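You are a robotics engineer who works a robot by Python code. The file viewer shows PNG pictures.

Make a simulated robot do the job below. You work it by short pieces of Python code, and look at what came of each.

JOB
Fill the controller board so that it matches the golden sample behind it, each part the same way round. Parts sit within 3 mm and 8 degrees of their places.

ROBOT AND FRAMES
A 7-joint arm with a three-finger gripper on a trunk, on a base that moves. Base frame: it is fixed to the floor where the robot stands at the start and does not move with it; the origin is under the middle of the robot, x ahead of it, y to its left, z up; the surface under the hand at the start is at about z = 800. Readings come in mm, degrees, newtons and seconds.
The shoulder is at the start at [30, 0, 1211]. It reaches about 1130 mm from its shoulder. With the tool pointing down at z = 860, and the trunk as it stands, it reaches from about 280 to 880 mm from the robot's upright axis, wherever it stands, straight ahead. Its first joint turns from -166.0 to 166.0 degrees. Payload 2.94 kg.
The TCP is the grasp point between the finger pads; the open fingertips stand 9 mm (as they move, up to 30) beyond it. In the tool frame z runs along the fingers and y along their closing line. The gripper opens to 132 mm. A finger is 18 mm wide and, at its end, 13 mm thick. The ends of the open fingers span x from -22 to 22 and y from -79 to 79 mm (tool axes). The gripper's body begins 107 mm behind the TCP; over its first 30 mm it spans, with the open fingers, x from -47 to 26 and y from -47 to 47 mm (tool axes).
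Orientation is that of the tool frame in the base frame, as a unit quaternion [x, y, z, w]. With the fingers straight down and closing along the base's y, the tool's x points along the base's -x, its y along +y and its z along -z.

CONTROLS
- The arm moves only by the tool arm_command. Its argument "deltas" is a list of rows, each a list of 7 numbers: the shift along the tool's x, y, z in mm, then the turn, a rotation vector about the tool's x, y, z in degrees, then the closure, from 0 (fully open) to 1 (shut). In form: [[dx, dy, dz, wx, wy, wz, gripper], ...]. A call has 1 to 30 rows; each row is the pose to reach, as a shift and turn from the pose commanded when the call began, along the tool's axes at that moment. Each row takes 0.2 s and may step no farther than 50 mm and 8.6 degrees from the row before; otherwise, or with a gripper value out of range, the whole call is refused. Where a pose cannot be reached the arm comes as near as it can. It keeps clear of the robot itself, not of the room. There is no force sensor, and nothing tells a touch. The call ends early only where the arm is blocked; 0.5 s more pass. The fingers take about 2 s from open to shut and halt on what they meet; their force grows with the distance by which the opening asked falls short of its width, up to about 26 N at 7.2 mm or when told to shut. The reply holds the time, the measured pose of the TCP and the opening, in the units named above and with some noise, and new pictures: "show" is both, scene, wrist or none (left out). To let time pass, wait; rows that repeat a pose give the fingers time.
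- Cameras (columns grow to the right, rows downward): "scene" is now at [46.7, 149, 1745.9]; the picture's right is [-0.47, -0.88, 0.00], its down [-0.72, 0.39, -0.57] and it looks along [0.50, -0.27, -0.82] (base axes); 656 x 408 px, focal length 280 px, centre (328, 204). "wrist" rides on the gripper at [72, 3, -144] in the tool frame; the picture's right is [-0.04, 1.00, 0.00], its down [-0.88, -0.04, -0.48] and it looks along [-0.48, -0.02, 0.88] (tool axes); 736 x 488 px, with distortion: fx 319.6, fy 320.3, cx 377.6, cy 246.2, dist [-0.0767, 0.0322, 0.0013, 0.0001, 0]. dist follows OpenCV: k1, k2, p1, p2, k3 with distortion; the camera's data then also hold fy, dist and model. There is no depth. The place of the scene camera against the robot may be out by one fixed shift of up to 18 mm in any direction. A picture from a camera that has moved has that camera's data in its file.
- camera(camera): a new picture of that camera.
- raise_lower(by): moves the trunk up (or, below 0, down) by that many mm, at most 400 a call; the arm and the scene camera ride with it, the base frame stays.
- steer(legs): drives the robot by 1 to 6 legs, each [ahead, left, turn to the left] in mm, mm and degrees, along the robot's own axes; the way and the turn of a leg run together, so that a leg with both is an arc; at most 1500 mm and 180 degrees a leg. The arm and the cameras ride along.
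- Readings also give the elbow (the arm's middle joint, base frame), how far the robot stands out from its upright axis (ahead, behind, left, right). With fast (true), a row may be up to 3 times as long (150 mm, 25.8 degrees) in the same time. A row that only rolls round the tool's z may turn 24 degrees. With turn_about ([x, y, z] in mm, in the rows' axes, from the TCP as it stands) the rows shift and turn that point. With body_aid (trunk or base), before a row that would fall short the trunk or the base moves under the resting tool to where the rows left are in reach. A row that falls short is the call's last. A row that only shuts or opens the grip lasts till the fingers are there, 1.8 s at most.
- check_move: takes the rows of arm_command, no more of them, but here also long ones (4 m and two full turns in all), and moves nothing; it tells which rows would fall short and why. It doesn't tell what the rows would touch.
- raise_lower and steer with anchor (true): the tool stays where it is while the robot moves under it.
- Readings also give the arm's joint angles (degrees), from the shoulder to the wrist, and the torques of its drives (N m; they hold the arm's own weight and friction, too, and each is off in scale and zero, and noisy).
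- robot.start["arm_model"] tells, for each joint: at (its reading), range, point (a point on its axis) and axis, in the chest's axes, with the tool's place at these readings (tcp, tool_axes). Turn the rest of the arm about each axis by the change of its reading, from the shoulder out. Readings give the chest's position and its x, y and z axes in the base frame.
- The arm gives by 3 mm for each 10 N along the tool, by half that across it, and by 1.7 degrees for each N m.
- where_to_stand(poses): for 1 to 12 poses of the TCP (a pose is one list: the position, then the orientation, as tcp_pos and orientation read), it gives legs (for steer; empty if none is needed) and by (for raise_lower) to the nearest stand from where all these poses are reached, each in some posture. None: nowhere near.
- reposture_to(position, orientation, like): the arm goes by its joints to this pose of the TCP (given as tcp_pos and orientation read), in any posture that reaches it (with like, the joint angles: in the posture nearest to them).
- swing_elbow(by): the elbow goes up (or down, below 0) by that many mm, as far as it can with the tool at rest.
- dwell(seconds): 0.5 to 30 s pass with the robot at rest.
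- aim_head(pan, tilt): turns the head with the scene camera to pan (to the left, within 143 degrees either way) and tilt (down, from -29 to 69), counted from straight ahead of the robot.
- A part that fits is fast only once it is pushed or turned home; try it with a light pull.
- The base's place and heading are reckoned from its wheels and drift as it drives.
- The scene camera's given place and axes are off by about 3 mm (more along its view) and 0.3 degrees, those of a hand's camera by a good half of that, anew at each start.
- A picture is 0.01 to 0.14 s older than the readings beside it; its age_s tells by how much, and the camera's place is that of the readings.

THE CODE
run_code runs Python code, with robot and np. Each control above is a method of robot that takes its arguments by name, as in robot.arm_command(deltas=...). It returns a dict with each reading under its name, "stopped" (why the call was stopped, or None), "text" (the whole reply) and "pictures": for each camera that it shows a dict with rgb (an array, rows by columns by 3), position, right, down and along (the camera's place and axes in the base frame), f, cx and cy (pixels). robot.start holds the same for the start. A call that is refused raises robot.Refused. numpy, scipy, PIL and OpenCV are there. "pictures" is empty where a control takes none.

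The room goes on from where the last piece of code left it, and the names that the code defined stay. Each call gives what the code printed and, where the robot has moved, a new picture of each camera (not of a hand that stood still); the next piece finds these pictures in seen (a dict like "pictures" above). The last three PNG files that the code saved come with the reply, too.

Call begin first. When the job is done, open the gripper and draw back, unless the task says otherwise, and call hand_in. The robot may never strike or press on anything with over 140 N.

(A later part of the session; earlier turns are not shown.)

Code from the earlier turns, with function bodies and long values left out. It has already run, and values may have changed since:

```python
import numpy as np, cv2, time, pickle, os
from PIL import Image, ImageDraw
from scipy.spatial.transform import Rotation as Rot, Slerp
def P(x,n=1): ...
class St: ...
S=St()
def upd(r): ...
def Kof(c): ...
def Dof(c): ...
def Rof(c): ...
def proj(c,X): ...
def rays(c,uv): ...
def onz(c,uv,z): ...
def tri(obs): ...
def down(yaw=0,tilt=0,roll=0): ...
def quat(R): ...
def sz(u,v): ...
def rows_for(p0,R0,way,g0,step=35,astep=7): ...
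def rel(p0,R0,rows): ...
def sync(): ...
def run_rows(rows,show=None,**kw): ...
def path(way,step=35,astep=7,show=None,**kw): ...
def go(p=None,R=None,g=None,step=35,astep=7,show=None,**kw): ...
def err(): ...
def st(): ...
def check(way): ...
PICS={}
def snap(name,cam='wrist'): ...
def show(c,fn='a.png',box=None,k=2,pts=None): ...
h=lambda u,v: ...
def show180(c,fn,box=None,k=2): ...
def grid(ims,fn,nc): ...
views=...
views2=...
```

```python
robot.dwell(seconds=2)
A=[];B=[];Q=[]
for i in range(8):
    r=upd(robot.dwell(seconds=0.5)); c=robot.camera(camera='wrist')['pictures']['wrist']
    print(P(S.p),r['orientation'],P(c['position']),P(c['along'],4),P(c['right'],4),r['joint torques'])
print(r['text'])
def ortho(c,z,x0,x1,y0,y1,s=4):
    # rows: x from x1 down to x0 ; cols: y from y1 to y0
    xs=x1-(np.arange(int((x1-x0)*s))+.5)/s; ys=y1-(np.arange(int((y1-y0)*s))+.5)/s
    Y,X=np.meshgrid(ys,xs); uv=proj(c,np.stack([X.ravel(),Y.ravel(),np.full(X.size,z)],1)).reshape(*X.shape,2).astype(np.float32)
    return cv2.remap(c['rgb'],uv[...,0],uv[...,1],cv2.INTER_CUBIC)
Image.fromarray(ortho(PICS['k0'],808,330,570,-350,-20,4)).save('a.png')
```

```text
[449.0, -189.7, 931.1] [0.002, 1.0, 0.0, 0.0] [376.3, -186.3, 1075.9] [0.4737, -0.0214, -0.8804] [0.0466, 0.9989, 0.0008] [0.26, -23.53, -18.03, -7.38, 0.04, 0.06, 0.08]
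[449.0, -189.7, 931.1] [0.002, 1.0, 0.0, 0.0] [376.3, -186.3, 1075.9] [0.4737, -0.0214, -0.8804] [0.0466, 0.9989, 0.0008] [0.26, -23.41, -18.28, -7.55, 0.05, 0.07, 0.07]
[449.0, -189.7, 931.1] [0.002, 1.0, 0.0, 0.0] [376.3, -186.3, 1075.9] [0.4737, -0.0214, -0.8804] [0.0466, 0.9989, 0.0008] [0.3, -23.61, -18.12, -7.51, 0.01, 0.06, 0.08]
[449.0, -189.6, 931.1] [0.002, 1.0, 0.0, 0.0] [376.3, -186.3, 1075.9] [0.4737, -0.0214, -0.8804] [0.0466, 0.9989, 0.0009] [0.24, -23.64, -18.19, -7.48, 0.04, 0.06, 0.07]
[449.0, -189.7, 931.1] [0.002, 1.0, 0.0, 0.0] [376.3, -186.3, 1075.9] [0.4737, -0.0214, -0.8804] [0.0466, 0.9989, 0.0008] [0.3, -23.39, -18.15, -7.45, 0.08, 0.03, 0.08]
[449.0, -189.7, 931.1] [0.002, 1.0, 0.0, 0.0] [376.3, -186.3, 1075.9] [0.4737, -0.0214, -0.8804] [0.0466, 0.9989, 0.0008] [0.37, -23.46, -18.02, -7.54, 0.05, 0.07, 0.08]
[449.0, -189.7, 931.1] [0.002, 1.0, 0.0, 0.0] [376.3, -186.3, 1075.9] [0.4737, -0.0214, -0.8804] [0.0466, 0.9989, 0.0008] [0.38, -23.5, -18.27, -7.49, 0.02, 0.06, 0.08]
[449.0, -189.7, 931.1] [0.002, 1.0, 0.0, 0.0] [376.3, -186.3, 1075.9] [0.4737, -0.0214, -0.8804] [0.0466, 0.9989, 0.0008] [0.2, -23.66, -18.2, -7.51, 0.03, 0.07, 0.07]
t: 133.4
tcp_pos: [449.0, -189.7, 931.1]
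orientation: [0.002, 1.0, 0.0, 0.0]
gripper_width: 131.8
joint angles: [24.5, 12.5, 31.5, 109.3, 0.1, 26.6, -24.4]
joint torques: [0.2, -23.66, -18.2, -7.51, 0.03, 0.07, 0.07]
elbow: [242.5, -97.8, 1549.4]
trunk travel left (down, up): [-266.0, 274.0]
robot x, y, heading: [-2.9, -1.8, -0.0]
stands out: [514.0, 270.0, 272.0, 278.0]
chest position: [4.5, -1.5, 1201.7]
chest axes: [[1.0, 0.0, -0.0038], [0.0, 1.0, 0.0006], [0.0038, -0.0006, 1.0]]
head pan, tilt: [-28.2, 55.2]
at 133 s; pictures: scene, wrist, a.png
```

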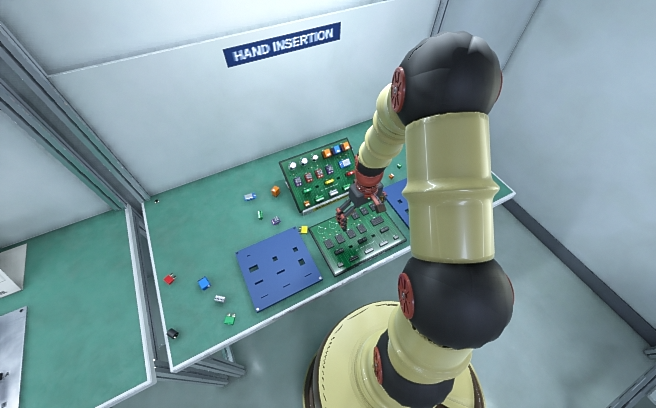

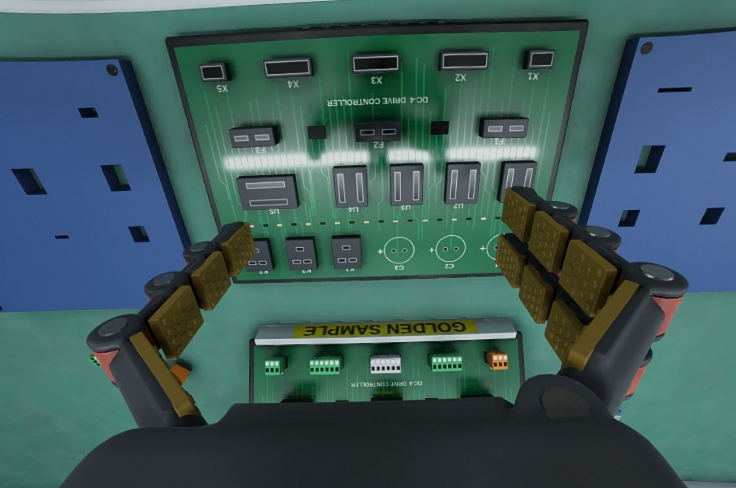

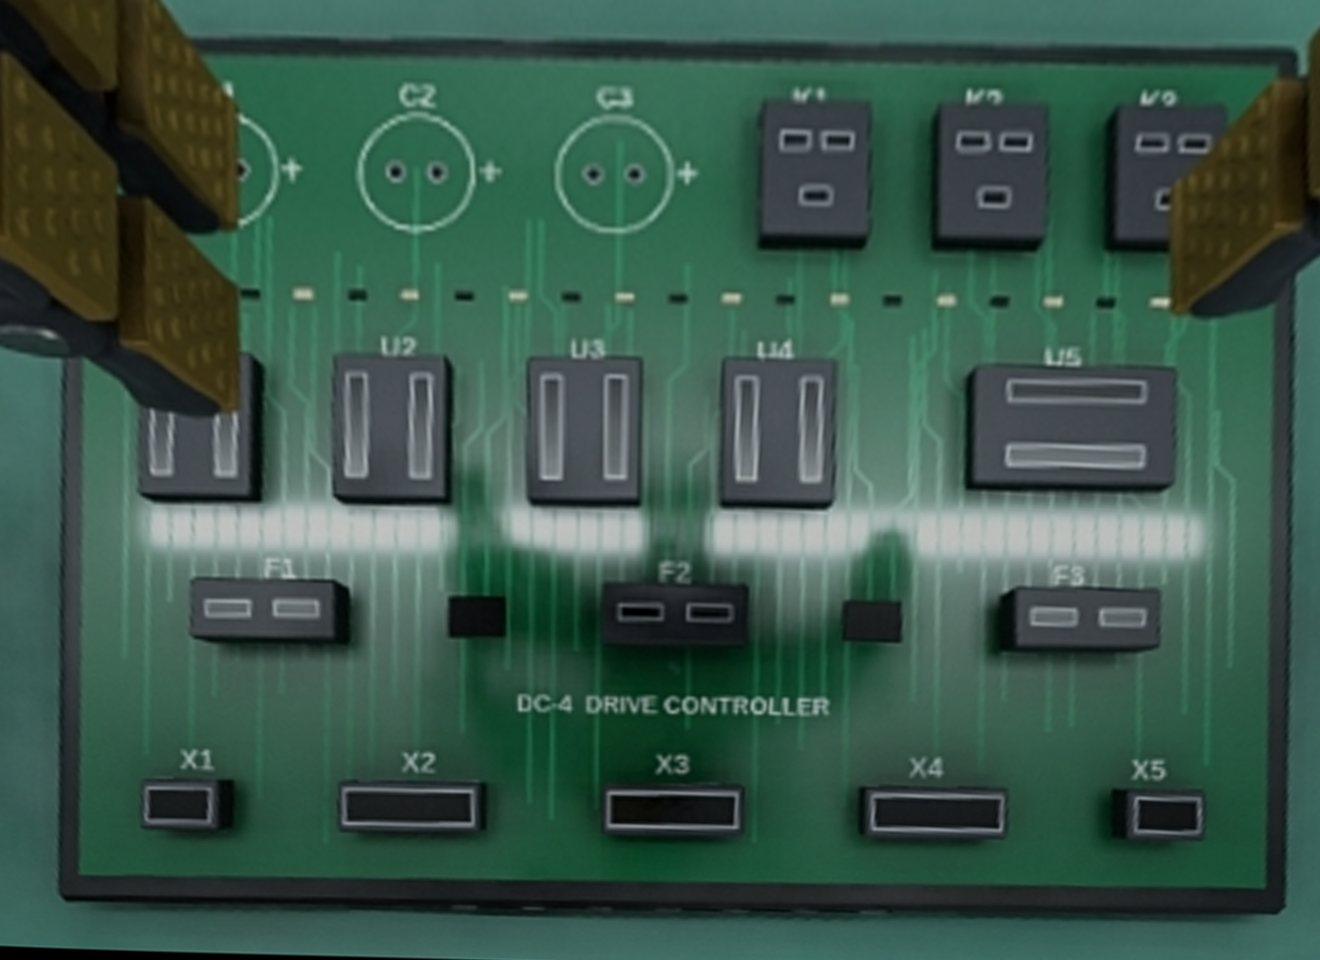

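```python
lib3=r'''
from scipy.optimize import least_squares
from scipy import ndimage as ndi
def ortho(c,z,x0,x1,y0,y1,s=4,img=None):
    xs=x1-(np.arange(int(round((x1-x0)*s)))+.5)/s; ys=y1-(np.arange(int(round((y1-y0)*s)))+.5)/s
    Y,X=np.meshgrid(ys,xs); uv=proj(c,np.stack([X.ravel(),Y.ravel(),np.full(X.size,z)],1)).reshape(*X.shape,2).astype(np.float32)
    return cv2.remap(c['rgb'] if img is None else img,uv[...,0],uv[...,1],cv2.INTER_CUBIC)
def grid(ims,fn,nc):
    w=max(i.width for i in ims); h=max(i.height for i in ims); nr=(len(ims)+nc-1)//nc
    G=Image.new('RGB',(w*nc,h*nr))
    for j,i in enumerate(ims): G.paste(i,((j%nc)*w,(j//nc)*h))
    G.save(fn)
def rect_pts(cx,cy,hx,hy,nx,ny):
    p=[];t=[]
    for s in (-1,1):
        for a in np.linspace(-1,1,nx+2)[1:-1]: p.append((cx+a*hx,cy+s*hy)); t.append((1,0))
        for a in np.linspace(-1,1,ny+2)[1:-1]: p.append((cx+s*hx,cy+a*hy)); t.append((0,1))
    return p,t
def outline(ty,d):
    p=[];t=[]
    def add(*a):
        x,y=rect_pts(*a); p.extend(x); t.extend(y)
    if ty=='C':
        for a in np.linspace(0,2*np.pi,32,endpoint=False): p.append((d[0]*np.cos(a),d[0]*np.sin(a))); t.append((-np.sin(a),np.cos(a)))
    if ty=='K':
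        add(d[0],d[1],d[2],d[3],1,3); add(d[0],-d[1],d[2],d[3],1,3); add(-d[0],0,d[2],d[3],1,3)
    if ty=='U':
        add(0,d[0],d[1],d[2],7,2); add(0,-d[0],d[1],d[2],7,2)
    if ty=='V':
        add(d[0],0,d[1],d[2],2,8); add(-d[0],0,d[1],d[2],2,8)
    if ty=='F':
        add(0,d[0],d[1],d[2],2,4); add(0,-d[0],d[1],d[2],2,4)
    if ty=='S': add(0,0,d[0],d[1],3,5)
    if ty=='L': add(0,0,d[0],d[1],3,10)
    return np.array(p),np.array(t,float)
TY=dict(C1='C',C2='C',C3='C',K1='K',K2='K',K3='K',U1='U',U2='U',U3='U',U4='U',U5='V',F1='F',F2='F',F3='F',X1='S',X2='L',X3='L',X4='L',X5='S')
def gray(c):
    if 'gr' not in c: c['gr']=c['rgb'].astype(np.float32).min(2)*0.6+c['rgb'].astype(np.float32).mean(2)*0.4
    return c['gr']
def fingermask(c):
    if 'fm' not in c:
        a=c['rgb'].astype(float); r,g,b=a[...,0],a[...,1],a[...,2]
        m=((r>b*1.5+5)&(r>g*0.95)); m=ndi.binary_opening(m,iterations=2); m=ndi.binary_dilation(m,iterations=5); m[398:]=True
        c['fm']=m
    return c['fm']
def ridge_obs(c,X,T,rng=2.0,thr=12):
    uv=proj(c,X); tv=proj(c,X+T*0.5)-uv; tv/=np.linalg.norm(tv,axis=1,keepdims=True); nv=np.c_[-tv[:,1],tv[:,0]]
    ss=np.arange(-rng-1.5,rng+1.5+1e-6,0.25); g=gray(c)
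    prof=0
    for k in (-1,0,1):
        pp=uv[:,None]+nv[:,None]*ss[None,:,None]+tv[:,None]*k*0.7
        prof=prof+ndi.map_coordinates(g,[pp[...,1],pp[...,0]],order=3,mode='nearest')/3
    m=6; mid=prof[:,m:-m]; rr=mid-(prof[:,:-2*m]+prof[:,2*m:])/2; rmin=mid-np.maximum(prof[:,:-2*m],prof[:,2*m:])
    j=rr.argmax(1); ii=np.arange(len(j)); ok=(j>0)&(j<rr.shape[1]-1); j=np.clip(j,1,rr.shape[1]-2)
    a,b,d=rr[ii,j-1],rr[ii,j],rr[ii,j+1]; off=ss[m:-m][j]+0.25*0.5*(a-d)/np.minimum(a-2*b+d,-1e-6)
    ok&=(b>thr)&(rmin[ii,j]>thr*0.6)&(uv[:,0]>5)&(uv[:,0]<730)&(uv[:,1]>5)&(uv[:,1]<398)
    ui=np.clip(np.round(uv).astype(int),0,[735,487]); ok&=~fingermask(c)[ui[:,1],ui[:,0]]
    return uv+nv*off[:,None],nv,ok
'''
open('lib3.py','w').write(lib3); exec(lib3)
DIM=dict(C=[14.5],K=[6.8,5.1,2,3.5],U=[7.8,12.3,2.5],V=[7.8,2.5,16.8],F=[8.3,2.1,5.5],S=[4.3,8],L=[4.3,16])
px=dict(C1=(220,170),C2=(416,172),C3=(614,174),K1=(816,168),K2=(994,170),K3=(1173,172),U1=(193,423),U2=(388,425),U3=(583,427),U4=(779,429),U5=(1076,424),F1=(262,608),F2=(675,612),F3=(1088,617),X1=(179,805),X2=(409,807),X3=(673,809),X4=(937,813),X5=(1167,816))
H0=dict(C=808,K=816,U=816,V=816,F=819,S=817,L=817)
c0=PICS['k0']; SK={}
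for n,(u,v) in px.items():
    X=np.array([570-v/4,-20-u/4,808]); SK[n]=onz(c0,proj(c0,X),H0[TY[n]])[0]
VW=['b1','b2','b3','b4']+['k%d'%i for i in range(13)]
def match(c,n,X,s=4,sr=6):
    p,t=outline(TY[n],DIM[TY[n]]); hx=np.ceil(abs(p[:,0]).max()+2); hy=np.ceil(abs(p[:,1]).max()+2)
    T=np.zeros((int(2*hx*s),int(2*hy*s)),np.float32)
    for a,b in zip(p,t):
        for k in np.linspace(-1.5,1.5,13):
            q=a+b*k; T[int((hx-q[0])*s),int((hy-q[1])*s)]=1
    T=ndi.gaussian_filter(T,2)-ndi.gaussian_filter(T,5)
    o=ortho(c,X[2],X[0]-hx-sr,X[0]+hx+sr,X[1]-hy-sr,X[1]+hy+sr,s,gray(c)); o=o-ndi.gaussian_filter(o,5)
    m=cv2.matchTemplate(o,T,cv2.TM_CCOEFF_NORMED); i,j=np.unravel_index(m.argmax(),m.shape)
    return proj(c,X+[sr-i/s,sr-j/s,0])[0],m.max()
OBS={}
for n in SK:
    ob=[]
    for v in VW:
        uv,sc_=match(PICS[v],n,SK[n])
        if sc_>0.45: ob.append((PICS[v],uv)); OBS[(v,n)]=uv
    X,res=tri(ob); SK[n]=X; print(n,P(X),len(ob),P(np.abs(res).max()),P(np.sqrt(np.mean(np.square(res))),2))
```

```text
C1 [520.6, -78.6, 818.5] 7 3.0 1.4
C2 [519.7, -125.6, 819.2] 11 2.9 1.35
C3 [519.5, -173.2, 818.2] 13 2.9 1.25
K1 [516.5, -220.4, 826.3] 13 3.0 1.25
K2 [515.9, -261.7, 826.5] 13 3.2 1.27
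K3 [515.2, -303.0, 827.1] 10 3.1 1.47
U1 [457.9, -74.8, 825.5] 12 4.3 1.74
U2 [457.3, -120.4, 825.6] 14 4.0 1.75
U3 [456.7, -165.8, 825.6] 13 4.0 1.67
U4 [456.3, -211.5, 825.3] 15 4.3 1.59
U5 [457.2, -280.5, 826.1] 14 3.1 1.54
F1 [413.7, -92.5, 828.5] 12 3.4 1.65
F2 [413.3, -187.5, 828.7] 15 3.7 1.33
F3 [412.2, -282.2, 829.3] 15 3.3 1.46
X1 [368.9, -72.4, 826.8] 7 2.7 1.07
X2 [369.4, -124.2, 823.6] 15 6.8 2.84
X3 [368.5, -186.6, 824.2] 14 5.7 2.49
X4 [367.8, -248.6, 824.4] 14 5.2 2.31
X5 [366.2, -301.5, 827.3] 9 2.8 1.3
at 133 s; pictures: none, as the robot has not moved
```

```python
names=list(SK)
def adj(c,d):
    """camera moved in its own frame by d[:3] mm, d[3:] deg"""
    R=Rof(c); R2=R@Rot.from_rotvec(np.radians(d[3:6])).as_matrix(); c2=dict(c); c2['position']=c['position']+R@d[:3]; c2['right'],c2['down'],c2['along']=R2.T; return c2
# stage 1: centre points
def unpack(x):
    return x[:6],x[6:6+6*len(VW)].reshape(-1,6),x[6+6*len(VW):].reshape(-1,3)
def res1(x):
    he,dv,X=unpack(x); r=[]
    for i,v in enumerate(VW):
        c=adj(PICS[v],he+dv[i]); ns=[j for j,n in enumerate(names) if (v,n) in OBS]
        r.append(((proj(c,X[ns])-np.array([OBS[(v,names[j])] for j in ns]))/0.3).ravel())
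    r.append((dv/[.7,.7,.7,.1,.1,.1]).ravel()); r.append(he/[3,3,3,.3,.3,.3])
    return np.concatenate(r)
x=np.r_[np.zeros(6+6*len(VW)),np.array([SK[n] for n in names]).ravel()]
o=least_squares(res1,x,loss='soft_l1'); he,dv,X=unpack(o.x)
print(P(he,2)); print(np.round(dv,2)); print(np.median(abs(o.fun))*0.3)
for n,a in zip(names,X): print(n,P(a,2))
```

```text
[1.89, -0.94, -1.13, -0.15, -0.11, 0.04]
[[ 0.16  0.25 -0.32 -0.02  0.02  0.01]
 [ 0.23 -0.12 -0.74  0.02  0.   -0.03]
 [ 0.13  0.18  0.46 -0.09 -0.   -0.02]
 [ 0.02 -0.44 -0.    0.01  0.07 -0.08]
 [ 0.38 -0.46  0.53  0.1   0.06  0.04]
 [-0.01 -1.38  0.76  0.09 -0.   -0.2 ]
 [-0.84  0.5   0.03  0.08 -0.2  -0.08]
 [-0.02 -0.18 -0.2  -0.04  0.04 -0.06]
 [-0.34  0.65  0.53  0.07 -0.06 -0.01]
 [ 0.16 -0.18 -0.14  0.01 -0.02 -0.01]
 [-0.23 -0.35  0.73  0.02  0.09  0.04]
 [-1.04 -0.43  0.34 -0.09  0.04 -0.11]
 [ 0.26  0.09 -0.   -0.02  0.2   0.13]
 [ 0.51  0.45 -0.31  0.04 -0.11  0.06]
 [-0.85  0.07 -1.36  0.03 -0.23  0.15]
 [ 0.17  0.37 -0.14 -0.21 -0.45  0.06]
 [ 0.65  0.34 -0.62 -0.65  0.08  0.09]]
0.12706809819486864
C1 [521.15, -76.73, 817.5]
C2 [520.41, -124.41, 817.68]
C3 [519.73, -172.05, 817.66]
K1 [516.66, -219.53, 825.83]
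K2 [515.96, -261.07, 826.15]
K3 [515.22, -302.61, 826.42]
U1 [457.6, -73.62, 824.91]
U2 [457.04, -119.42, 825.16]
U3 [456.4, -165.17, 825.37]
U4 [455.73, -210.87, 825.63]
U5 [456.87, -280.09, 825.73]
F1 [413.78, -90.88, 828.26]
F2 [412.6, -186.5, 828.7]
F3 [411.37, -281.7, 829.14]
X1 [368.33, -70.52, 826.0]
X2 [367.72, -123.85, 825.31]
X3 [366.94, -185.7, 825.61]
X4 [366.21, -247.36, 826.2]
X5 [365.56, -300.81, 826.68]
at 133 s; pictures: none, as the robot has not moved
```

```python
types=list(DIM)
# board frame: origin B0 (x,y,z), yaw
def Rz(a): return Rot.from_euler('z',a,degrees=True).as_matrix()
B0=np.array([450,-186.5,817.7]); byaw=-0.75
BL={n:(Rz(byaw).T@(a-B0))[:2] for n,a in zip(names,X)}
HT=dict(C=0,K=8.3,U=7.6,V=7.6,F=11,S=8.4,L=8.4)
CAM={v:adj(PICS[v],he+dv[i]) for i,v in enumerate(VW)}
def model(BL,HT,DIM,ns=None):
    PP=[];TT=[];ID=[]
    for n in (ns or names):
        p,t=outline(TY[n],DIM[TY[n]]); PP.append(np.c_[p+BL[n],np.full(len(p),HT[TY[n]])]); TT.append(np.c_[t,np.zeros(len(t))]); ID+= [n]*len(p)
    return np.vstack(PP),np.vstack(TT),np.array(ID)
def pack(): return np.r_[he,dv.ravel(),np.array([BL[n] for n in names]).ravel(),[HT[t] for t in types[1:]],np.concatenate([DIM[t] for t in types]),B0[2]]
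def unp(x):
    i=6+6*len(VW); he=x[:6]; dv=x[6:i].reshape(-1,6); BL=dict(zip(names,x[i:i+38].reshape(-1,2))); i+=38
    HT=dict(zip(types,np.r_[0,x[i:i+6]])); i+=6; D={}
    for t in types: D[t]=x[i:i+len(DIM[t])]; i+=len(DIM[t])
    return he,dv,BL,HT,D,x[i]
for it in range(3):
    M,T,ID=model(BL,HT,DIM); W=M@Rz(byaw).T+B0; TW=T@Rz(byaw).T
    E={v:ridge_obs(adj(PICS[v],he+dv[i]),W,TW,rng=1.5) for i,v in enumerate(VW)}
    def res2(x):
        he,dv,BL,HT,D,z=unp(x); M,_,_=model(BL,HT,D); W=M@Rz(byaw).T+[B0[0],B0[1],z]; r=[]
        for i,v in enumerate(VW):
            uv,nv,ok=E[v]; r.append(((proj(adj(PICS[v],he+dv[i]),W[ok])-uv[ok])*nv[ok]).sum(1)/0.3)
        r.append((dv/[.6,.6,.6,.12,.12,.12]).ravel()); r.append(he/[3,3,3,.3,.3,.3])
        return np.concatenate(r)
    o=least_squares(res2,pack(),loss='soft_l1',max_nfev=15); he,dv,BL,HT,DIM,z=unp(o.x); B0[2]=z
    print(len(o.fun),np.median(abs(o.fun))*.3)
print(P(he,2),B0); print(np.round(dv,2)); print({k:round(v,2) for k,v in HT.items()}); print({k:P(v,2) for k,v in DIM.items()})
print({k:P(v,2) for k,v in BL.items()})
for i,v in enumerate(VW):
    c=adj(PICS[v],he+dv[i]); c0=PICS[v]
    print(v,'vs tcp',P(c0['R'].T@(c['position']-c0['tcp']),1),P(Rot.from_matrix(c0['R'].T@Rof(c)).as_euler('xyz',degrees=True),2),' vs cmd',P(c0['cR'].T@(c['position']-c0['cp']),1),P(Rot.from_matrix(c0['cR'].T@Rof(c)).as_euler('xyz',degrees=True),2))
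```

```text
6164 0.06846065851821084
6934 0.0668484940790665
6918 0.06701229531585681
[1.56, 0.93, -1.11, 0.24, -0.02, 0.07] [ 450.         -186.5         817.34988801]
[[ 0.36  0.29 -0.09 -0.01 -0.04 -0.02]
 [ 0.49 -0.3  -0.44 -0.02 -0.04 -0.05]
 [ 0.2   0.44  0.04 -0.1  -0.02  0.01]
 [ 0.23 -0.42 -0.42 -0.02  0.02  0.01]
 [ 0.23 -0.17  0.42  0.09  0.07  0.09]
 [-0.34 -1.35  0.58  0.03  0.01 -0.09]
 [-2.19  0.29 -0.43 -0.02  0.03  0.05]
 [ 0.24 -1.22 -0.06 -0.01 -0.01 -0.08]
 [-0.82  0.1  -0.33  0.   -0.03 -0.06]
 [ 0.1   0.08 -0.73  0.07  0.01 -0.01]
 [ 0.01  0.12  0.22  0.12  0.02  0.05]
 [-0.84 -0.51  0.55 -0.11 -0.03 -0.03]
 [ 1.02  0.16 -0.28 -0.03  0.05  0.06]
 [ 0.53 -0.13  0.47 -0.02  0.05 -0.04]
 [-0.67  0.21 -0.9   0.09 -0.21 -0.04]
 [-1.69  0.37  0.78 -0.04  0.    0.09]
 [ 0.44  2.61  0.54  0.02  0.03  0.11]]
{'C': np.float64(0.0), 'K': np.float64(8.28), 'U': np.float64(8.16), 'V': np.float64(8.09), 'F': np.float64(12.08), 'S': np.float64(10.07), 'L': np.float64(10.12)}
{'C': [13.61], 'K': [6.46, 4.98, 1.7, 3.33], 'U': [7.54, 11.84, 2.14], 'V': [7.52, 2.13, 15.8], 'F': [7.96, 1.68, 4.96], 'S': [3.89, 7.37], 'L': [3.91, 14.93]}
{'C1': [70.04, 110.85], 'C2': [70.03, 63.13], 'C3': [69.99, 15.44], 'K1': [67.55, -32.13], 'K2': [67.53, -73.81], 'K3': [67.52, -115.47], 'U1': [6.52, 112.88], 'U2': [6.51, 67.2], 'U3': [6.53, 21.51], 'U4': [6.54, -24.18], 'U5': [8.54, -93.68], 'F1': [-37.18, 95.01], 'F2': [-37.17, -0.35], 'F3': [-37.17, -95.66], 'X1': [-82.88, 114.92], 'X2': [-82.86, 61.26], 'X3': [-82.84, -0.31], 'X4': [-82.83, -61.88], 'X5': [-82.81, -115.5]}
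b1 vs tcp [72.0, 4.9, -145.7] [-28.2, -0.0, 92.59]  vs cmd [74.3, 5.0, -147.1] [-28.32, -0.11, 92.36]
b2 vs tcp [72.8, 2.2, -144.4] [-28.27, 0.09, 92.59]  vs cmd [73.1, 3.6, -146.6] [-28.28, -0.14, 92.36]
b3 vs tcp [70.9, 4.3, -145.8] [-27.86, 0.03, 92.56]  vs cmd [72.8, 4.0, -146.0] [-28.33, -0.18, 92.33]
b4 vs tcp [71.5, 4.9, -144.3] [-28.15, -0.06, 92.59]  vs cmd [72.2, 5.3, -146.2] [-28.27, -0.17, 92.36]
k0 vs tcp [71.4, 4.3, -145.1] [-28.05, 0.08, 92.44]  vs cmd [71.9, 4.7, -146.6] [-27.94, -0.16, 92.32]
k1 vs tcp [72.1, 4.2, -145.7] [-28.13, -0.03, 92.5]  vs cmd [71.9, 5.6, -147.0] [-27.98, -0.1, 92.73]
k2 vs tcp [72.2, 4.0, -145.0] [-28.11, 0.08, 92.46]  vs cmd [71.6, 5.3, -147.8] [-28.03, -0.0, 92.46]
k3 vs tcp [72.7, 4.4, -144.8] [-28.24, -0.02, 92.57]  vs cmd [71.6, 4.8, -147.3] [-28.09, 0.04, 92.59]
k4 vs tcp [72.6, 4.2, -145.5] [-28.18, -0.05, 92.61]  vs cmd [72.4, 5.9, -146.9] [-28.14, 0.03, 92.6]
k5 vs tcp [72.4, 3.2, -145.5] [-28.07, 0.02, 92.53]  vs cmd [72.9, 4.7, -146.9] [-28.26, -0.09, 92.55]
k6 vs tcp [71.6, 4.7, -145.2] [-28.06, 0.04, 92.53]  vs cmd [71.9, 5.1, -145.6] [-28.26, -0.07, 92.55]
k7 vs tcp [71.4, 4.7, -144.0] [-28.14, 0.01, 92.64]  vs cmd [71.6, 5.3, -146.5] [-28.07, -0.22, 92.6]
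k8 vs tcp [71.5, 4.1, -144.3] [-28.14, -0.09, 92.48]  vs cmd [71.9, 4.1, -145.6] [-28.3, 0.11, 92.4]
k9 vs tcp [71.8, 5.4, -143.5] [-28.07, 0.02, 92.63]  vs cmd [71.6, 4.2, -146.3] [-28.15, 0.1, 92.46]
k10 vs tcp [71.5, 2.5, -144.6] [-28.02, -0.09, 92.68]  vs cmd [73.0, 1.6, -146.1] [-28.4, -0.11, 92.44]
k11 vs tcp [69.8, 2.0, -144.0] [-28.01, 0.16, 92.61]  vs cmd [70.6, 0.8, -146.4] [-28.26, 0.19, 92.58]
k12 vs tcp [68.7, 4.4, -144.6] [-28.15, 0.15, 92.52]  vs cmd [69.1, 3.9, -146.5] [-28.26, 0.15, 92.58]
at 133 s; pictures: none, as the robot has not moved
```

```python
HEp=np.array([71.9,4.2,-144.9]); HER=Rot.from_euler('xyz',[-28.12,0.02,92.56],degrees=True).as_matrix()
HE=he.copy()
pickle.dump(dict(HE=HE,HEp=HEp,HER=HER,BL=BL,HT=HT,DIM=DIM,B0=B0,byaw=byaw),open('cal.pkl','wb'))
def toolcam(c):
    c2=dict(c); c2['position']=HEp; c2['right'],c2['down'],c2['along']=HER.T; return c2
def zoom(c,u,v,r=40,k=6,ticks=True,pts=None,gain=1.0):
    if isinstance(c,str): c=PICS[c]
    ru,rv=(r,r) if np.isscalar(r) else r
    box=(int(u-ru),int(v-rv),int(u+ru),int(v+rv))
    c2=dict(c); 
    if gain!=1: c2['rgb']=(255*(c['rgb']/255.)**(1/gain)).astype(np.uint8)
    im=show(c2,None,box,k,pts); d=ImageDraw.Draw(im)
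    if ticks:
        for a in range((box[0]//10+1)*10,box[2],10):
            x=(a+.5-box[0])*k; d.line((x,0,x,6),fill='yellow'); d.text((x-8,7),str(a),fill='yellow')
        for a in range((box[1]//10+1)*10,box[3],10):
            y=(a+.5-box[1])*k; d.line((0,y,6,y),fill='yellow'); d.text((8,y-5),str(a),fill='yellow')
    return im
grid([zoom('r2',520,230,(40,60),6,gain=1.5),zoom('r2',235,250,(40,60),6,gain=1.5),zoom('cl08',375,225,(50,60),6,gain=1.5)],'a.png',3)
```

```text
at 133 s; pictures: a.png
```

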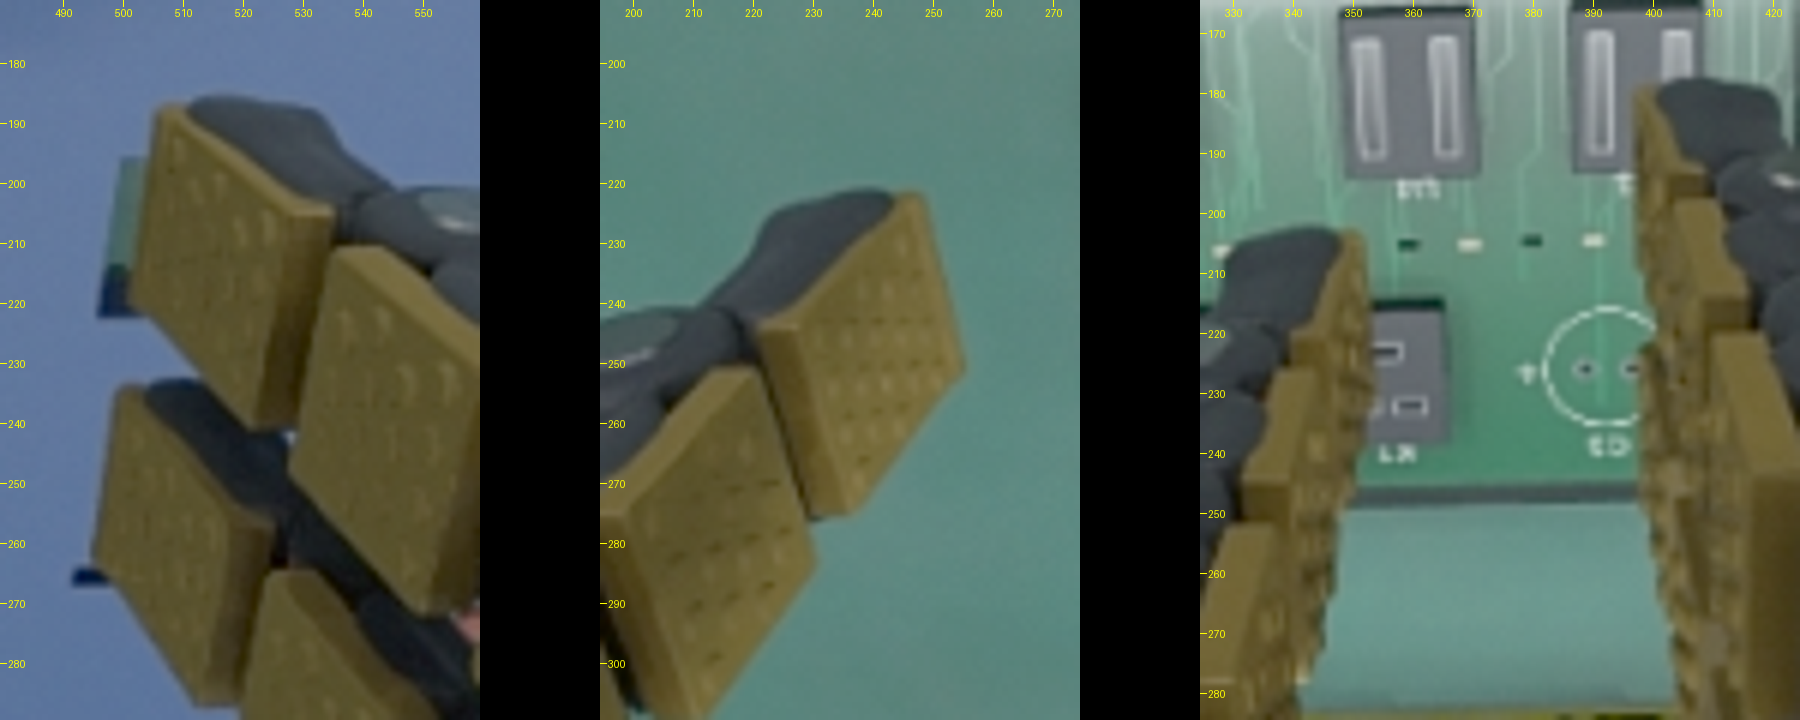

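```python
tc=toolcam(PICS['r2'])
def onplane(c,uv,n,d):
    r=rays(c,uv); n=np.array(n,float); t=(d-c['position']@n)/(r@n); return c['position']+r*t[:,None]
for uv in [(505.5,187),(500.8,220),(499,234),(494.5,263),(529,205),(521,241)]: print(uv,P(onplane(tc,uv,(0,1,0),66)[0]))
for uv in [(248.5,221.5),(255.5,251),(228,244),(237,275)]: print(uv,P(onplane(tc,uv,(0,1,0),-66)[0]))
for uv in [(397,179.3),(398,222)]: print(uv,P(onplane(tc,uv,(1,0,0),21.5 if uv[1]<200 else -4.5)[0]))
print(P(onplane(tc,(351.5,203),(1,0,0),8.5)[0]))
# top of the near finger per opening
for k in (3,5,6,7,8,9,10):
    c=PICS['cl%02d'%k]; a=c['rgb'].astype(float); m=(a[...,0]>a[...,2]*1.5+5)&(a[...,0]>a[...,1]*0.95); m[:170]=False; m[:,:370]=False; m[:,490:]=False
    m=ndi.binary_opening(m,iterations=1); v=np.where(m.any(1))[0][0]; u=np.where(m[v+1])[0].min()
    print(c['w'],u,v,P(onplane(tc,(u,v-.5),(1,0,0),21.5)[0]))
```

```text
(505.5, 187) [20.9, 66.0, 8.0]
(500.8, 220) [2.9, 66.0, 8.0]
(499, 234) [-5.1, 66.0, 7.8]
(494.5, 263) [-23.4, 66.0, 8.1]
(529, 205) [21.9, 66.0, -19.8]
(521, 241) [4.2, 66.0, -18.4]
(248.5, 221.5) [8.7, -66.0, 6.4]
(255.5, 251) [-8.6, -66.0, 6.0]
(228, 244) [9.1, -66.0, -19.5]
(237, 275) [-7.4, -66.0, -19.6]
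(397, 179.3) [21.5, 12.7, 26.3]
(398, 222) [-4.5, 12.8, 27.3]
[8.5, -13.5, 27.4]
92.1 460 180 [21.5, 46.1, 21.4]
65.7 434 179 [21.5, 32.8, 25.0]
52.6 422 179 [21.5, 26.3, 25.9]
40.0 411 180 [21.5, 20.2, 24.8]
25.9 398 180 [21.5, 13.2, 25.8]
13.0 386 181 [21.5, 6.6, 24.9]
0.1 373 183 [21.5, -0.5, 22.2]
at 133 s; pictures: none, as the robot has not moved
```

```python
lib4=r'''
def Rz(a): return Rot.from_euler('z',a,degrees=True).as_matrix()
def adj(c,d):
    R=Rof(c); R2=R@Rot.from_rotvec(np.radians(d[3:6])).as_matrix(); c2=dict(c); c2['position']=c['position']+R@d[:3]; c2['right'],c2['down'],c2['along']=R2.T; return c2
def setcam(c,p,R):
    c2=dict(c); c2['position']=np.array(p,float); c2['right'],c2['down'],c2['along']=R.T; return c2
def tool_of(c):
    R=Rof(c)@HER.T; return c['position']-R@HEp,R
def cam_of(c,p,R): return setcam(c,p+R@HEp,R@HER)
def best(c):
    """mean of the two independent readings of the camera's pose"""
    if isinstance(c,str): c=PICS[c]
    p1,R1=tool_of(adj(c,HE)); p2,R2=c['tcp'],c['R']
    R=R1@Rot.from_rotvec(0.4*Rot.from_matrix(R1.T@R2).as_rotvec()).as_matrix()
    return cam_of(c,(p1+p2)/2,R)
def toolcam(c): return setcam(c,HEp,HER)
def onplane(c,uv,n,d):
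    r=rays(c,uv); n=np.array(n,float); t=(d-c['position']@n)/(r@n); return c['position']+r*t[:,None]
FILLED=set()
def sock(n): return B0+Rz(byaw)@np.r_[BL[n],HT[TY[n]]]
def bmodel(ns):
    PP=[];TT=[];ID=[]
    for n in ns:
        p,t=outline(TY[n],DIM[TY[n]]); PP.append(np.c_[p+BL[n],np.full(len(p),HT[TY[n]])]); TT.append(np.c_[t,np.zeros(len(t))]); ID+= [n]*len(p)
    return np.vstack(PP)@Rz(byaw).T+B0,np.vstack(TT)@Rz(byaw).T,np.array(ID)
def ridgemap(c):
    g=gray(c); r=ndi.gaussian_filter(g,0.6)-ndi.gaussian_filter(g,2.0); r=np.clip(r,-10,15); r[fingermask(c)]=0; return r
def localize(c,excl=(),sr=5,verbose=False):
    if isinstance(c,str): c=PICS[c]
    c0=best(c); W,T,ID=bmodel([n for n in TY if n not in FILLED and n not in excl])
    rm=ridgemap(c); bs=(-1e9,)
    for dx in np.arange(-sr,sr+.1,.5):
        for dy in np.arange(-sr,sr+.1,.5):
            uv=proj(c0,W+[dx,dy,0]); s=ndi.map_coordinates(rm,[uv[:,1],uv[:,0]],order=1,cval=0).sum()
            if s>bs[0]: bs=(s,dx,dy)
    d=np.zeros(6); d[:3]=Rof(c0).T@np.array([-bs[1],-bs[2],0])
    for rng in (2.0,1.25,1.0):
        uv,nv,ok=ridge_obs(adj(c0,d),W,T,rng=rng)
        f=lambda d: np.r_[((proj(adj(c0,d),W[ok])-uv[ok])*nv[ok]).sum(1)/0.2,d/[2,2,2,.12,.12,.12]]
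        o=least_squares(f,d,loss='cauchy'); d=o.x
    c1=adj(c0,d); c1['n']=int((abs(o.fun[:-6])<2).sum()); 
    if verbose: print('loc n',c1['n'],'of',ok.sum(),'med',P(np.median(abs(o.fun))*.2,2),'shift',P(tool_of(c1)[0]-tool_of(c0)[0],2),P(d[3:],2))
    return c1
def zoom(c,u,v,r=40,k=6,ticks=True,pts=None,gain=1.0,segs=None):
    if isinstance(c,str): c=PICS[c]
    ru,rv=(r,r) if np.isscalar(r) else r
    box=(int(u-ru),int(v-rv),int(u+ru),int(v+rv))
    c2=dict(c)
    if gain!=1: c2['rgb']=(255*(c['rgb']/255.)**(1/gain)).astype(np.uint8)
    im=show(c2,None,box,k,pts); d=ImageDraw.Draw(im)
    if segs is not None:
        for sg in segs:
            uv=proj(c,sg); d.line([((a+.5-box[0])*k,(b+.5-box[1])*k) for a,b in uv],fill='magenta')
    if ticks:
        for a in range((box[0]//10+1)*10,box[2],10):
            x=(a+.5-box[0])*k; d.line((x,0,x,6),fill='yellow'); d.text((x-8,7),str(a),fill='yellow')
        for a in range((box[1]//10+1)*10,box[3],10):
            y=(a+.5-box[1])*k; d.line((0,y,6,y),fill='yellow'); d.text((8,y-5),str(a),fill='yellow')
    return im
def wait(t=0.5): return upd(robot.dwell(seconds=t))
def G(w): return 1-w/132.
def tq(n=1):
    a=[S.r['joint torques']]
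    for i in range(n-1): a.append(wait(0.5)['joint torques'])
    return np.mean(a,0)
'''
open('lib4.py','w').write(lib4); exec(lib4)
go((525,-125,870),down(0),G(26)); wait(1.5)
for z in (856,852,849,847,846,845,844,843,842):
    go((525,-125,z)); wait(1.0); c=localize(snap('t')); p,R=tool_of(c)
    print(z,P(S.p),P(p,2),c['n'],S.r['joint torques'][:6],S.w)
    if p[2]-z>4.2: break
go((525,-125,870))
```

```text
856 [524.8, -124.8, 858.4] [524.55, -124.59, 858.24] 332 [0.38, -27.9, -19.04, -6.9, 0.01, 0.04] 25.9
852 [524.3, -123.8, 854.1] [524.34, -124.74, 854.04] 331 [0.28, -28.35, -19.12, -6.72, -0.01, 0.01] 25.9
849 [524.9, -125.4, 850.5] [524.39, -124.39, 851.48] 329 [0.24, -28.39, -18.99, -6.75, -0.02, 0.03] 25.9
847 [524.3, -123.4, 848.6] [524.29, -124.3, 849.17] 327 [0.19, -28.51, -18.95, -6.63, 0.02, 0.06] 25.9
846 [523.9, -123.8, 847.7] [523.9, -124.7, 848.34] 326 [0.2, -28.29, -18.97, -6.63, -0.02, 0.02] 25.9
845 [524.5, -124.5, 845.4] [524.0, -123.94, 847.12] 326 [0.31, -28.52, -18.92, -6.55, -0.01, -0.02] 25.9
844 [525.4, -123.9, 844.9] [524.23, -124.07, 846.32] 326 [0.32, -28.3, -18.97, -6.66, 0.0, 0.02] 25.9
843 [525.1, -124.2, 844.6] [523.96, -124.35, 846.08] 325 [-0.06, -27.43, -18.23, -6.39, 0.03, 0.0] 25.9
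842 [525.1, -124.1, 844.6] [523.96, -124.31, 846.06] 325 [-0.45, -26.32, -17.58, -6.26, 0.13, -0.19] 25.9
at 151 s; pictures: scene, wrist
```

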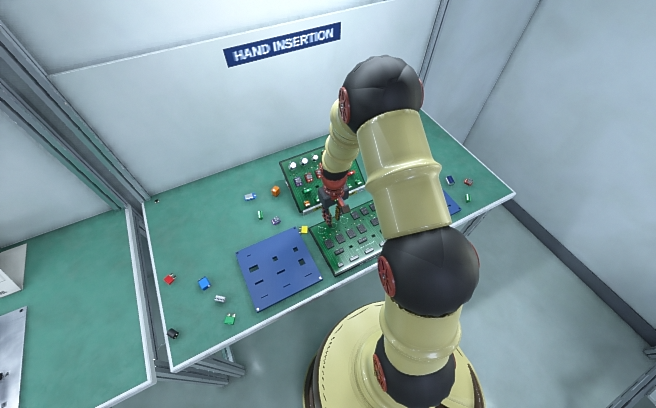

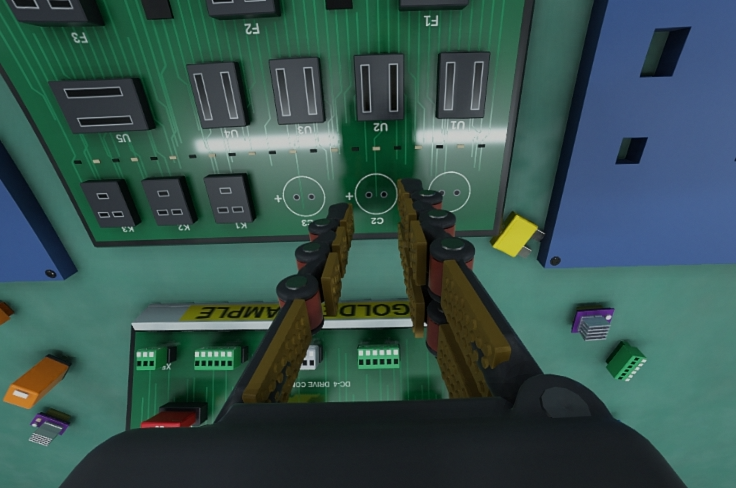

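```python
S.cp=S.cp+np.array([-0.5,0.5,2.0])
go((500,-100,940),down(0),0)
def view(name,X,yaw,tilt,h=75,off=0):
    """put X on the camera's line through the fingertips' middle (raised by off px), lowest tip h above the table"""
    R=down(yaw,tilt); d=R@rays(toolcam(PICS['k0']),(377,200-off))[0]; co=R@HEp
    zt=805+h+22*abs(np.sin(np.radians(tilt)))+9*np.cos(np.radians(tilt))
    t=(X[2]-(zt+co[2]))/d[2]; p=np.array(X,float)-d*t-co
    return p,R
def look(name,X,yaw,tilt,h=60,off=40):
    p,R=view(name,X,yaw,tilt,h,off)
    tx=check([(p,R)])
    if 'every row' not in tx: print(name,tx); return
    go(p,R); wait(1.0); c=snap(name); print(name,P(S.p),P(S.q,0)); return c
go((470,300,940))
X=(470,345,815)
look('m1',X,0,15); look('m2',X,-70,-20); look('m3',X,-140,-20); go(S.cp+[0,0,20],down(-60)); look('m4',X,60,-20)
def around(c,X,r=(110,80),k=4,**kw):
    if isinstance(c,str): c=best(c)
    u,v=proj(c,X)[0]; return zoom(c,u,v,r,k,**kw)
grid([around(n,X,(170,100),2.4) for n in ('m1','m2','m3','m4')],'a.png',2)
```

```text
m1 [511.7, 343.4, 876.7] [-32.0, 39.0, 24.0, 79.0, 10.0, 50.0, 25.0]
m2 [468.4, 342.0, 878.8] [-47.0, 31.0, 32.0, 86.0, -27.0, 44.0, 138.0]
m3 would fall short: row 1 (row 1: joint 7 at its end (1 is at the shoulder); short by 1.0 mm and 10.0 degrees; no clear posture reaches the last pose from here; it does with the base 0.0 mm ahead and 100.0 to the left; it does with the tool turned by [11.0, 9.0, -5.0] degrees about the base axes; with body_aid the robot looks for a place from which the rows are in reach)
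m4 [472.7, 347.0, 880.4] [-34.0, 2.0, 68.0, 81.0, 36.0, 15.0, -60.0]
Traceback (most recent call last):
  File "code19", line 21, in <module>
    grid([around(n,X,(170,100),2.4) for n in ('m1','m2','m3','m4')],'a.png',2)
          ~~~~~~^^^^^^^^^^^^^^^^^^^
  File "code19", line 19, in around
    if isinstance(c,str): c=best(c)
                            ~~~~^^^
KeyError: 'm3'
at 170 s; pictures: scene, wrist
```

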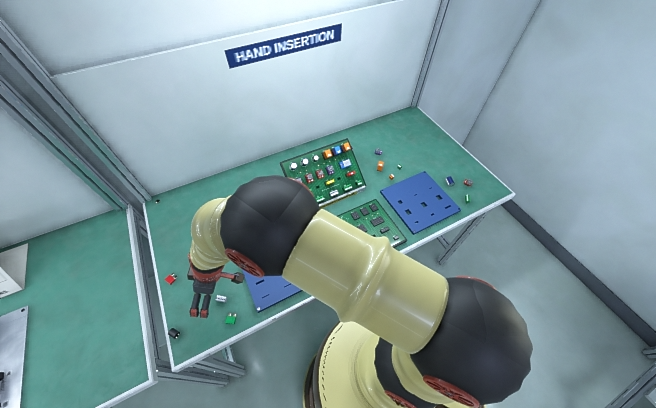

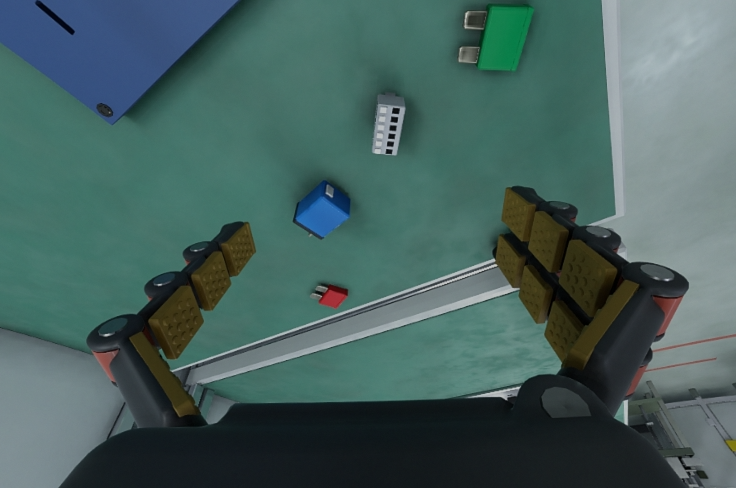

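```python
look('m3',(450,336,812),140,-35,h=50,off=10)
Xg=(452,330,815)
grid([around(n,Xg,(45,40),6,gain=1.2) for n in ('m1','m2','m3','m4')],'a.png',2)
grid([around(n,(535,368,815),(45,40),6,gain=1.2) for n in ('m1','m2','l3','m4')],'b.png',2)
```

```text
m3 [486.3, 308.3, 873.7] [-20.0, 18.0, 72.0, 46.0, 33.0, 66.0, -140.0]
at 174 s; pictures: scene, wrist, a.png, b.png
```

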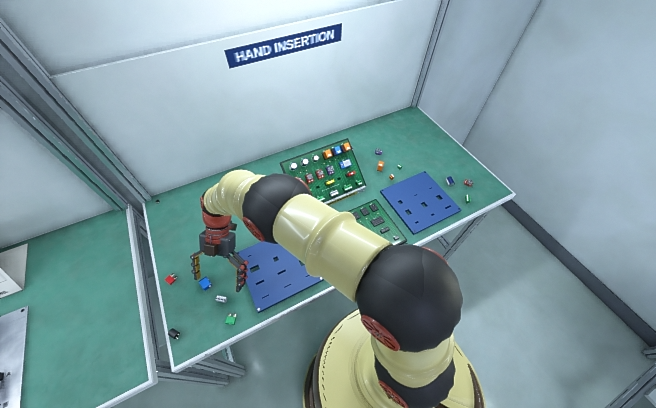

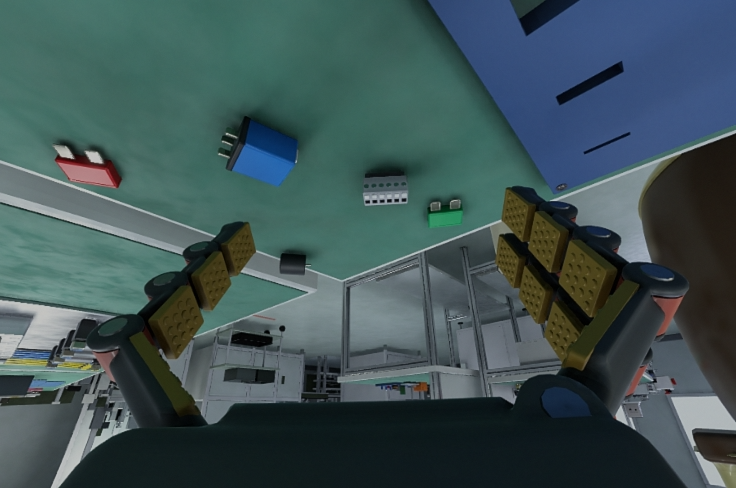

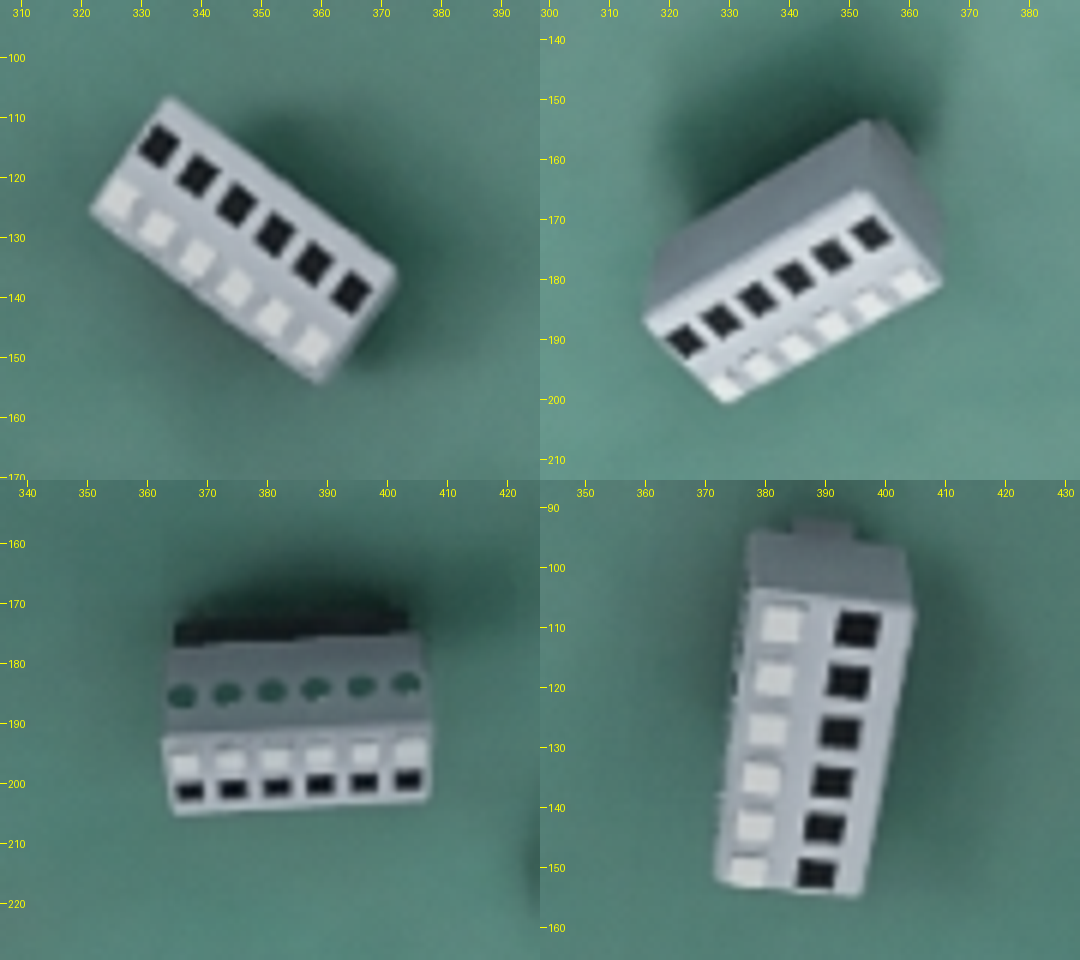

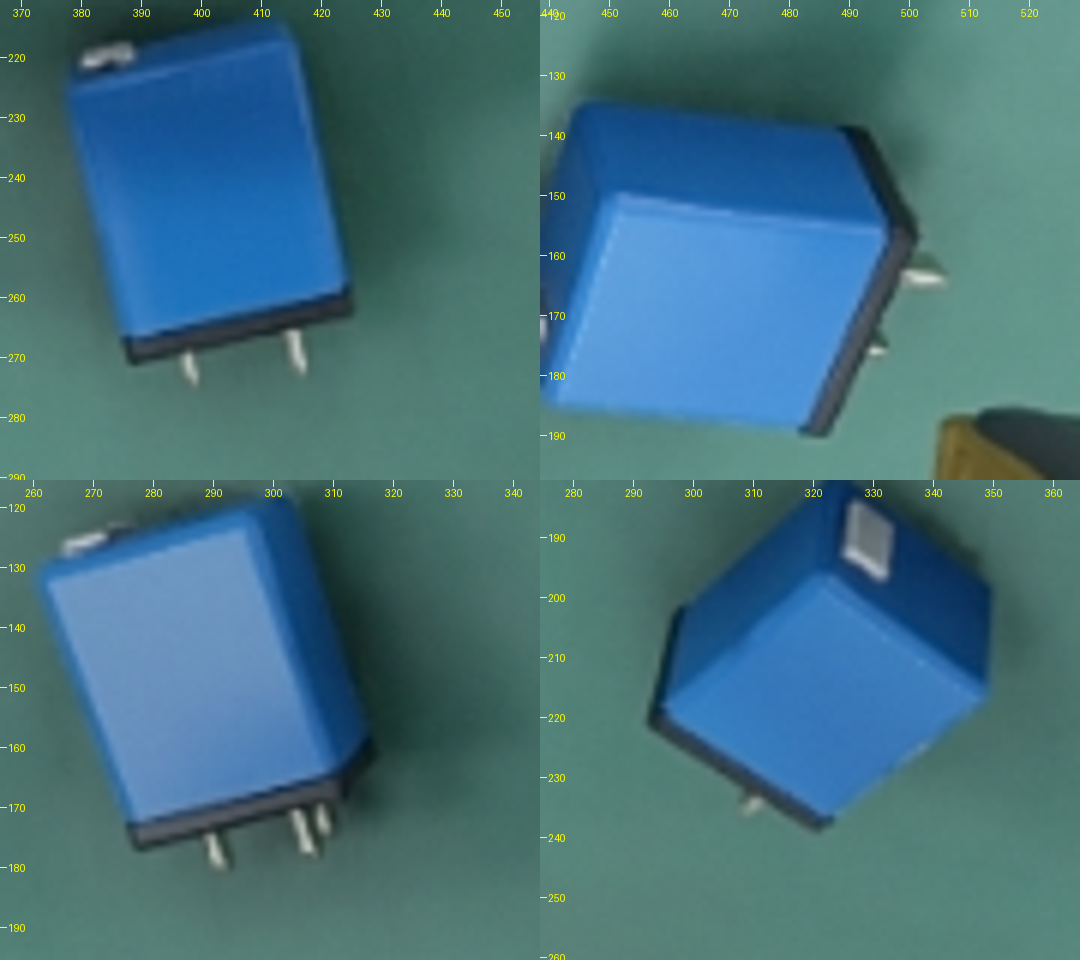

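```python
m1,m2,m3,m4,l3,l2=[best(n) for n in ('m1','m2','m3','m4','l3','l2')]
def T_(*ob):
    X,r=tri(ob); print(P(X),r); return X
a=T_((m1,(333,114.8)),(m2,(353.5,172.3)),(m3,(403.3,199.5)),(m4,(395.3,110.3)))
a=T_((m1,(333,114.8)),(m2,(322.6,190.3)),(m3,(367.1,201.4)),(m4,(388.6,151)))
a=T_((m1,(365,139.3)),(m2,(353.5,172.3)),(m3,(367.1,201.4)),(m4,(388.6,151)))
a=T_((m1,(333,114.8)),(m2,(322.6,190.3)),(m3,(403.3,199.5)),(m4,(395.3,110.3)))
print('relay')
r1=T_((m1,(378,225)),(m2,(439,185)),(m4,(321.5,195)),(l3,(261,130)))
r2=T_((m1,(415,216.5)),(m2,(450,149.5)),(m4,(349.5,216.5)),(l3,(296,122)))
r3=T_((m1,(425,262.5)),(m2,(501.5,157)),(m4,(322,239)),(l3,(311.5,168.5)))
r4=T_((m1,(388,271)),(m2,(486,190)),(m4,(292.5,221)),(l3,(277.5,177)))
print([np.linalg.norm(x) for x in (r1-r2,r2-r3,r3-r4,r4-r1)])
```

```text
[445.7, 323.4, 817.8] [[8.1, 6.3], [-20.8, 9.9], [-8.4, -5.8], [-3.2, 4.2]]
[450.1, 329.0, 832.6] [[14.7, 9.6], [17.0, 1.1], [18.6, 10.7], [3.2, -11.7]]
[457.6, 338.9, 823.1] [[0.4, -1.3], [2.2, 0.3], [0.2, 0.5], [-0.0, -1.2]]
[441.6, 319.4, 823.0] [[0.3, -1.4], [2.1, 0.1], [0.3, 0.5], [0.0, -1.2]]
relay
[513.9, 344.5, 821.1] [[0.1, -0.5], [1.6, -0.3], [0.1, -0.3], [-1.0, -0.5]]
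[509.4, 370.1, 821.4] [[0.8, -0.2], [2.2, 1.2], [-0.3, -1.1], [-0.1, -1.8]]
[540.9, 376.4, 822.9] [[0.9, -0.7], [1.6, 0.3], [-1.2, -0.4], [-0.5, -1.4]]
[546.3, 350.5, 822.1] [[0.6, -0.5], [2.0, 0.3], [-0.2, -0.8], [-0.8, -0.9]]
[np.float64(25.925749383822783), np.float64(32.18530943256377), np.float64(26.458561011861644), np.float64(32.96843936224478)]
at 174 s; pictures: none, as the robot has not moved
```

```python
go(S.cp+[0,0,40],down(70,-10)); go((600,140,920),down(0))
look('n1',(645,70,812),0,-35,h=50,off=10)
look('n2',(660,75,812),0,18,h=55,off=30)
go(S.cp+[0,30,10],down(-45))
look('n3',(660,85,812),-80,-35,h=55,off=10)
look('n4',(780,90,812),-60,-30,h=55,off=10)
go((740,110,900),down(0))
look('n5',(790,105,812),0,-35,h=55,off=10)
Xd=(645,58,812)
grid([around(n,Xd,(45,40),6,gain=1.3) for n in ('n1','n2','n3','l5')],'a.png',2)
grid([around(n,(800,108,810),(50,35),6,gain=1.3) for n in ('n4','n5','l5','n1')],'b.png',2)
```

```text
n1 [600.5, 69.7, 874.7] [-10.0, -18.0, 97.0, 68.0, -108.0, 6.0, 116.0]
n2 would fall short: row 1 (row 1: the arm can't take that pose from this posture; short by 73.0 mm and 40.0 degrees; another posture of the arm reaches the last pose; with body_aid the robot looks for a place from which the rows are in reach)
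n3 [651.5, 137.1, 880.8] [-26.0, 54.0, 3.0, 89.0, -44.0, 53.0, 139.0]
n4 [760.1, 123.5, 877.7] [-20.0, 58.0, 1.0, 81.0, -46.0, 43.0, 116.0]
n5 [738.0, 104.4, 878.6] [-11.0, 15.0, 66.0, 63.0, -81.0, 6.0, 90.0]
Traceback (most recent call last):
  File "code22", line 11, in <module>
    grid([around(n,Xd,(45,40),6,gain=1.3) for n in ('n1','n2','n3','l5')],'a.png',2)
          ~~~~~~^^^^^^^^^^^^^^^^^^^^^^^^^
  File "code19", line 19, in around
    if isinstance(c,str): c=best(c)
                            ~~~~^^^
KeyError: 'n2'
at 197 s; pictures: scene, wrist
```

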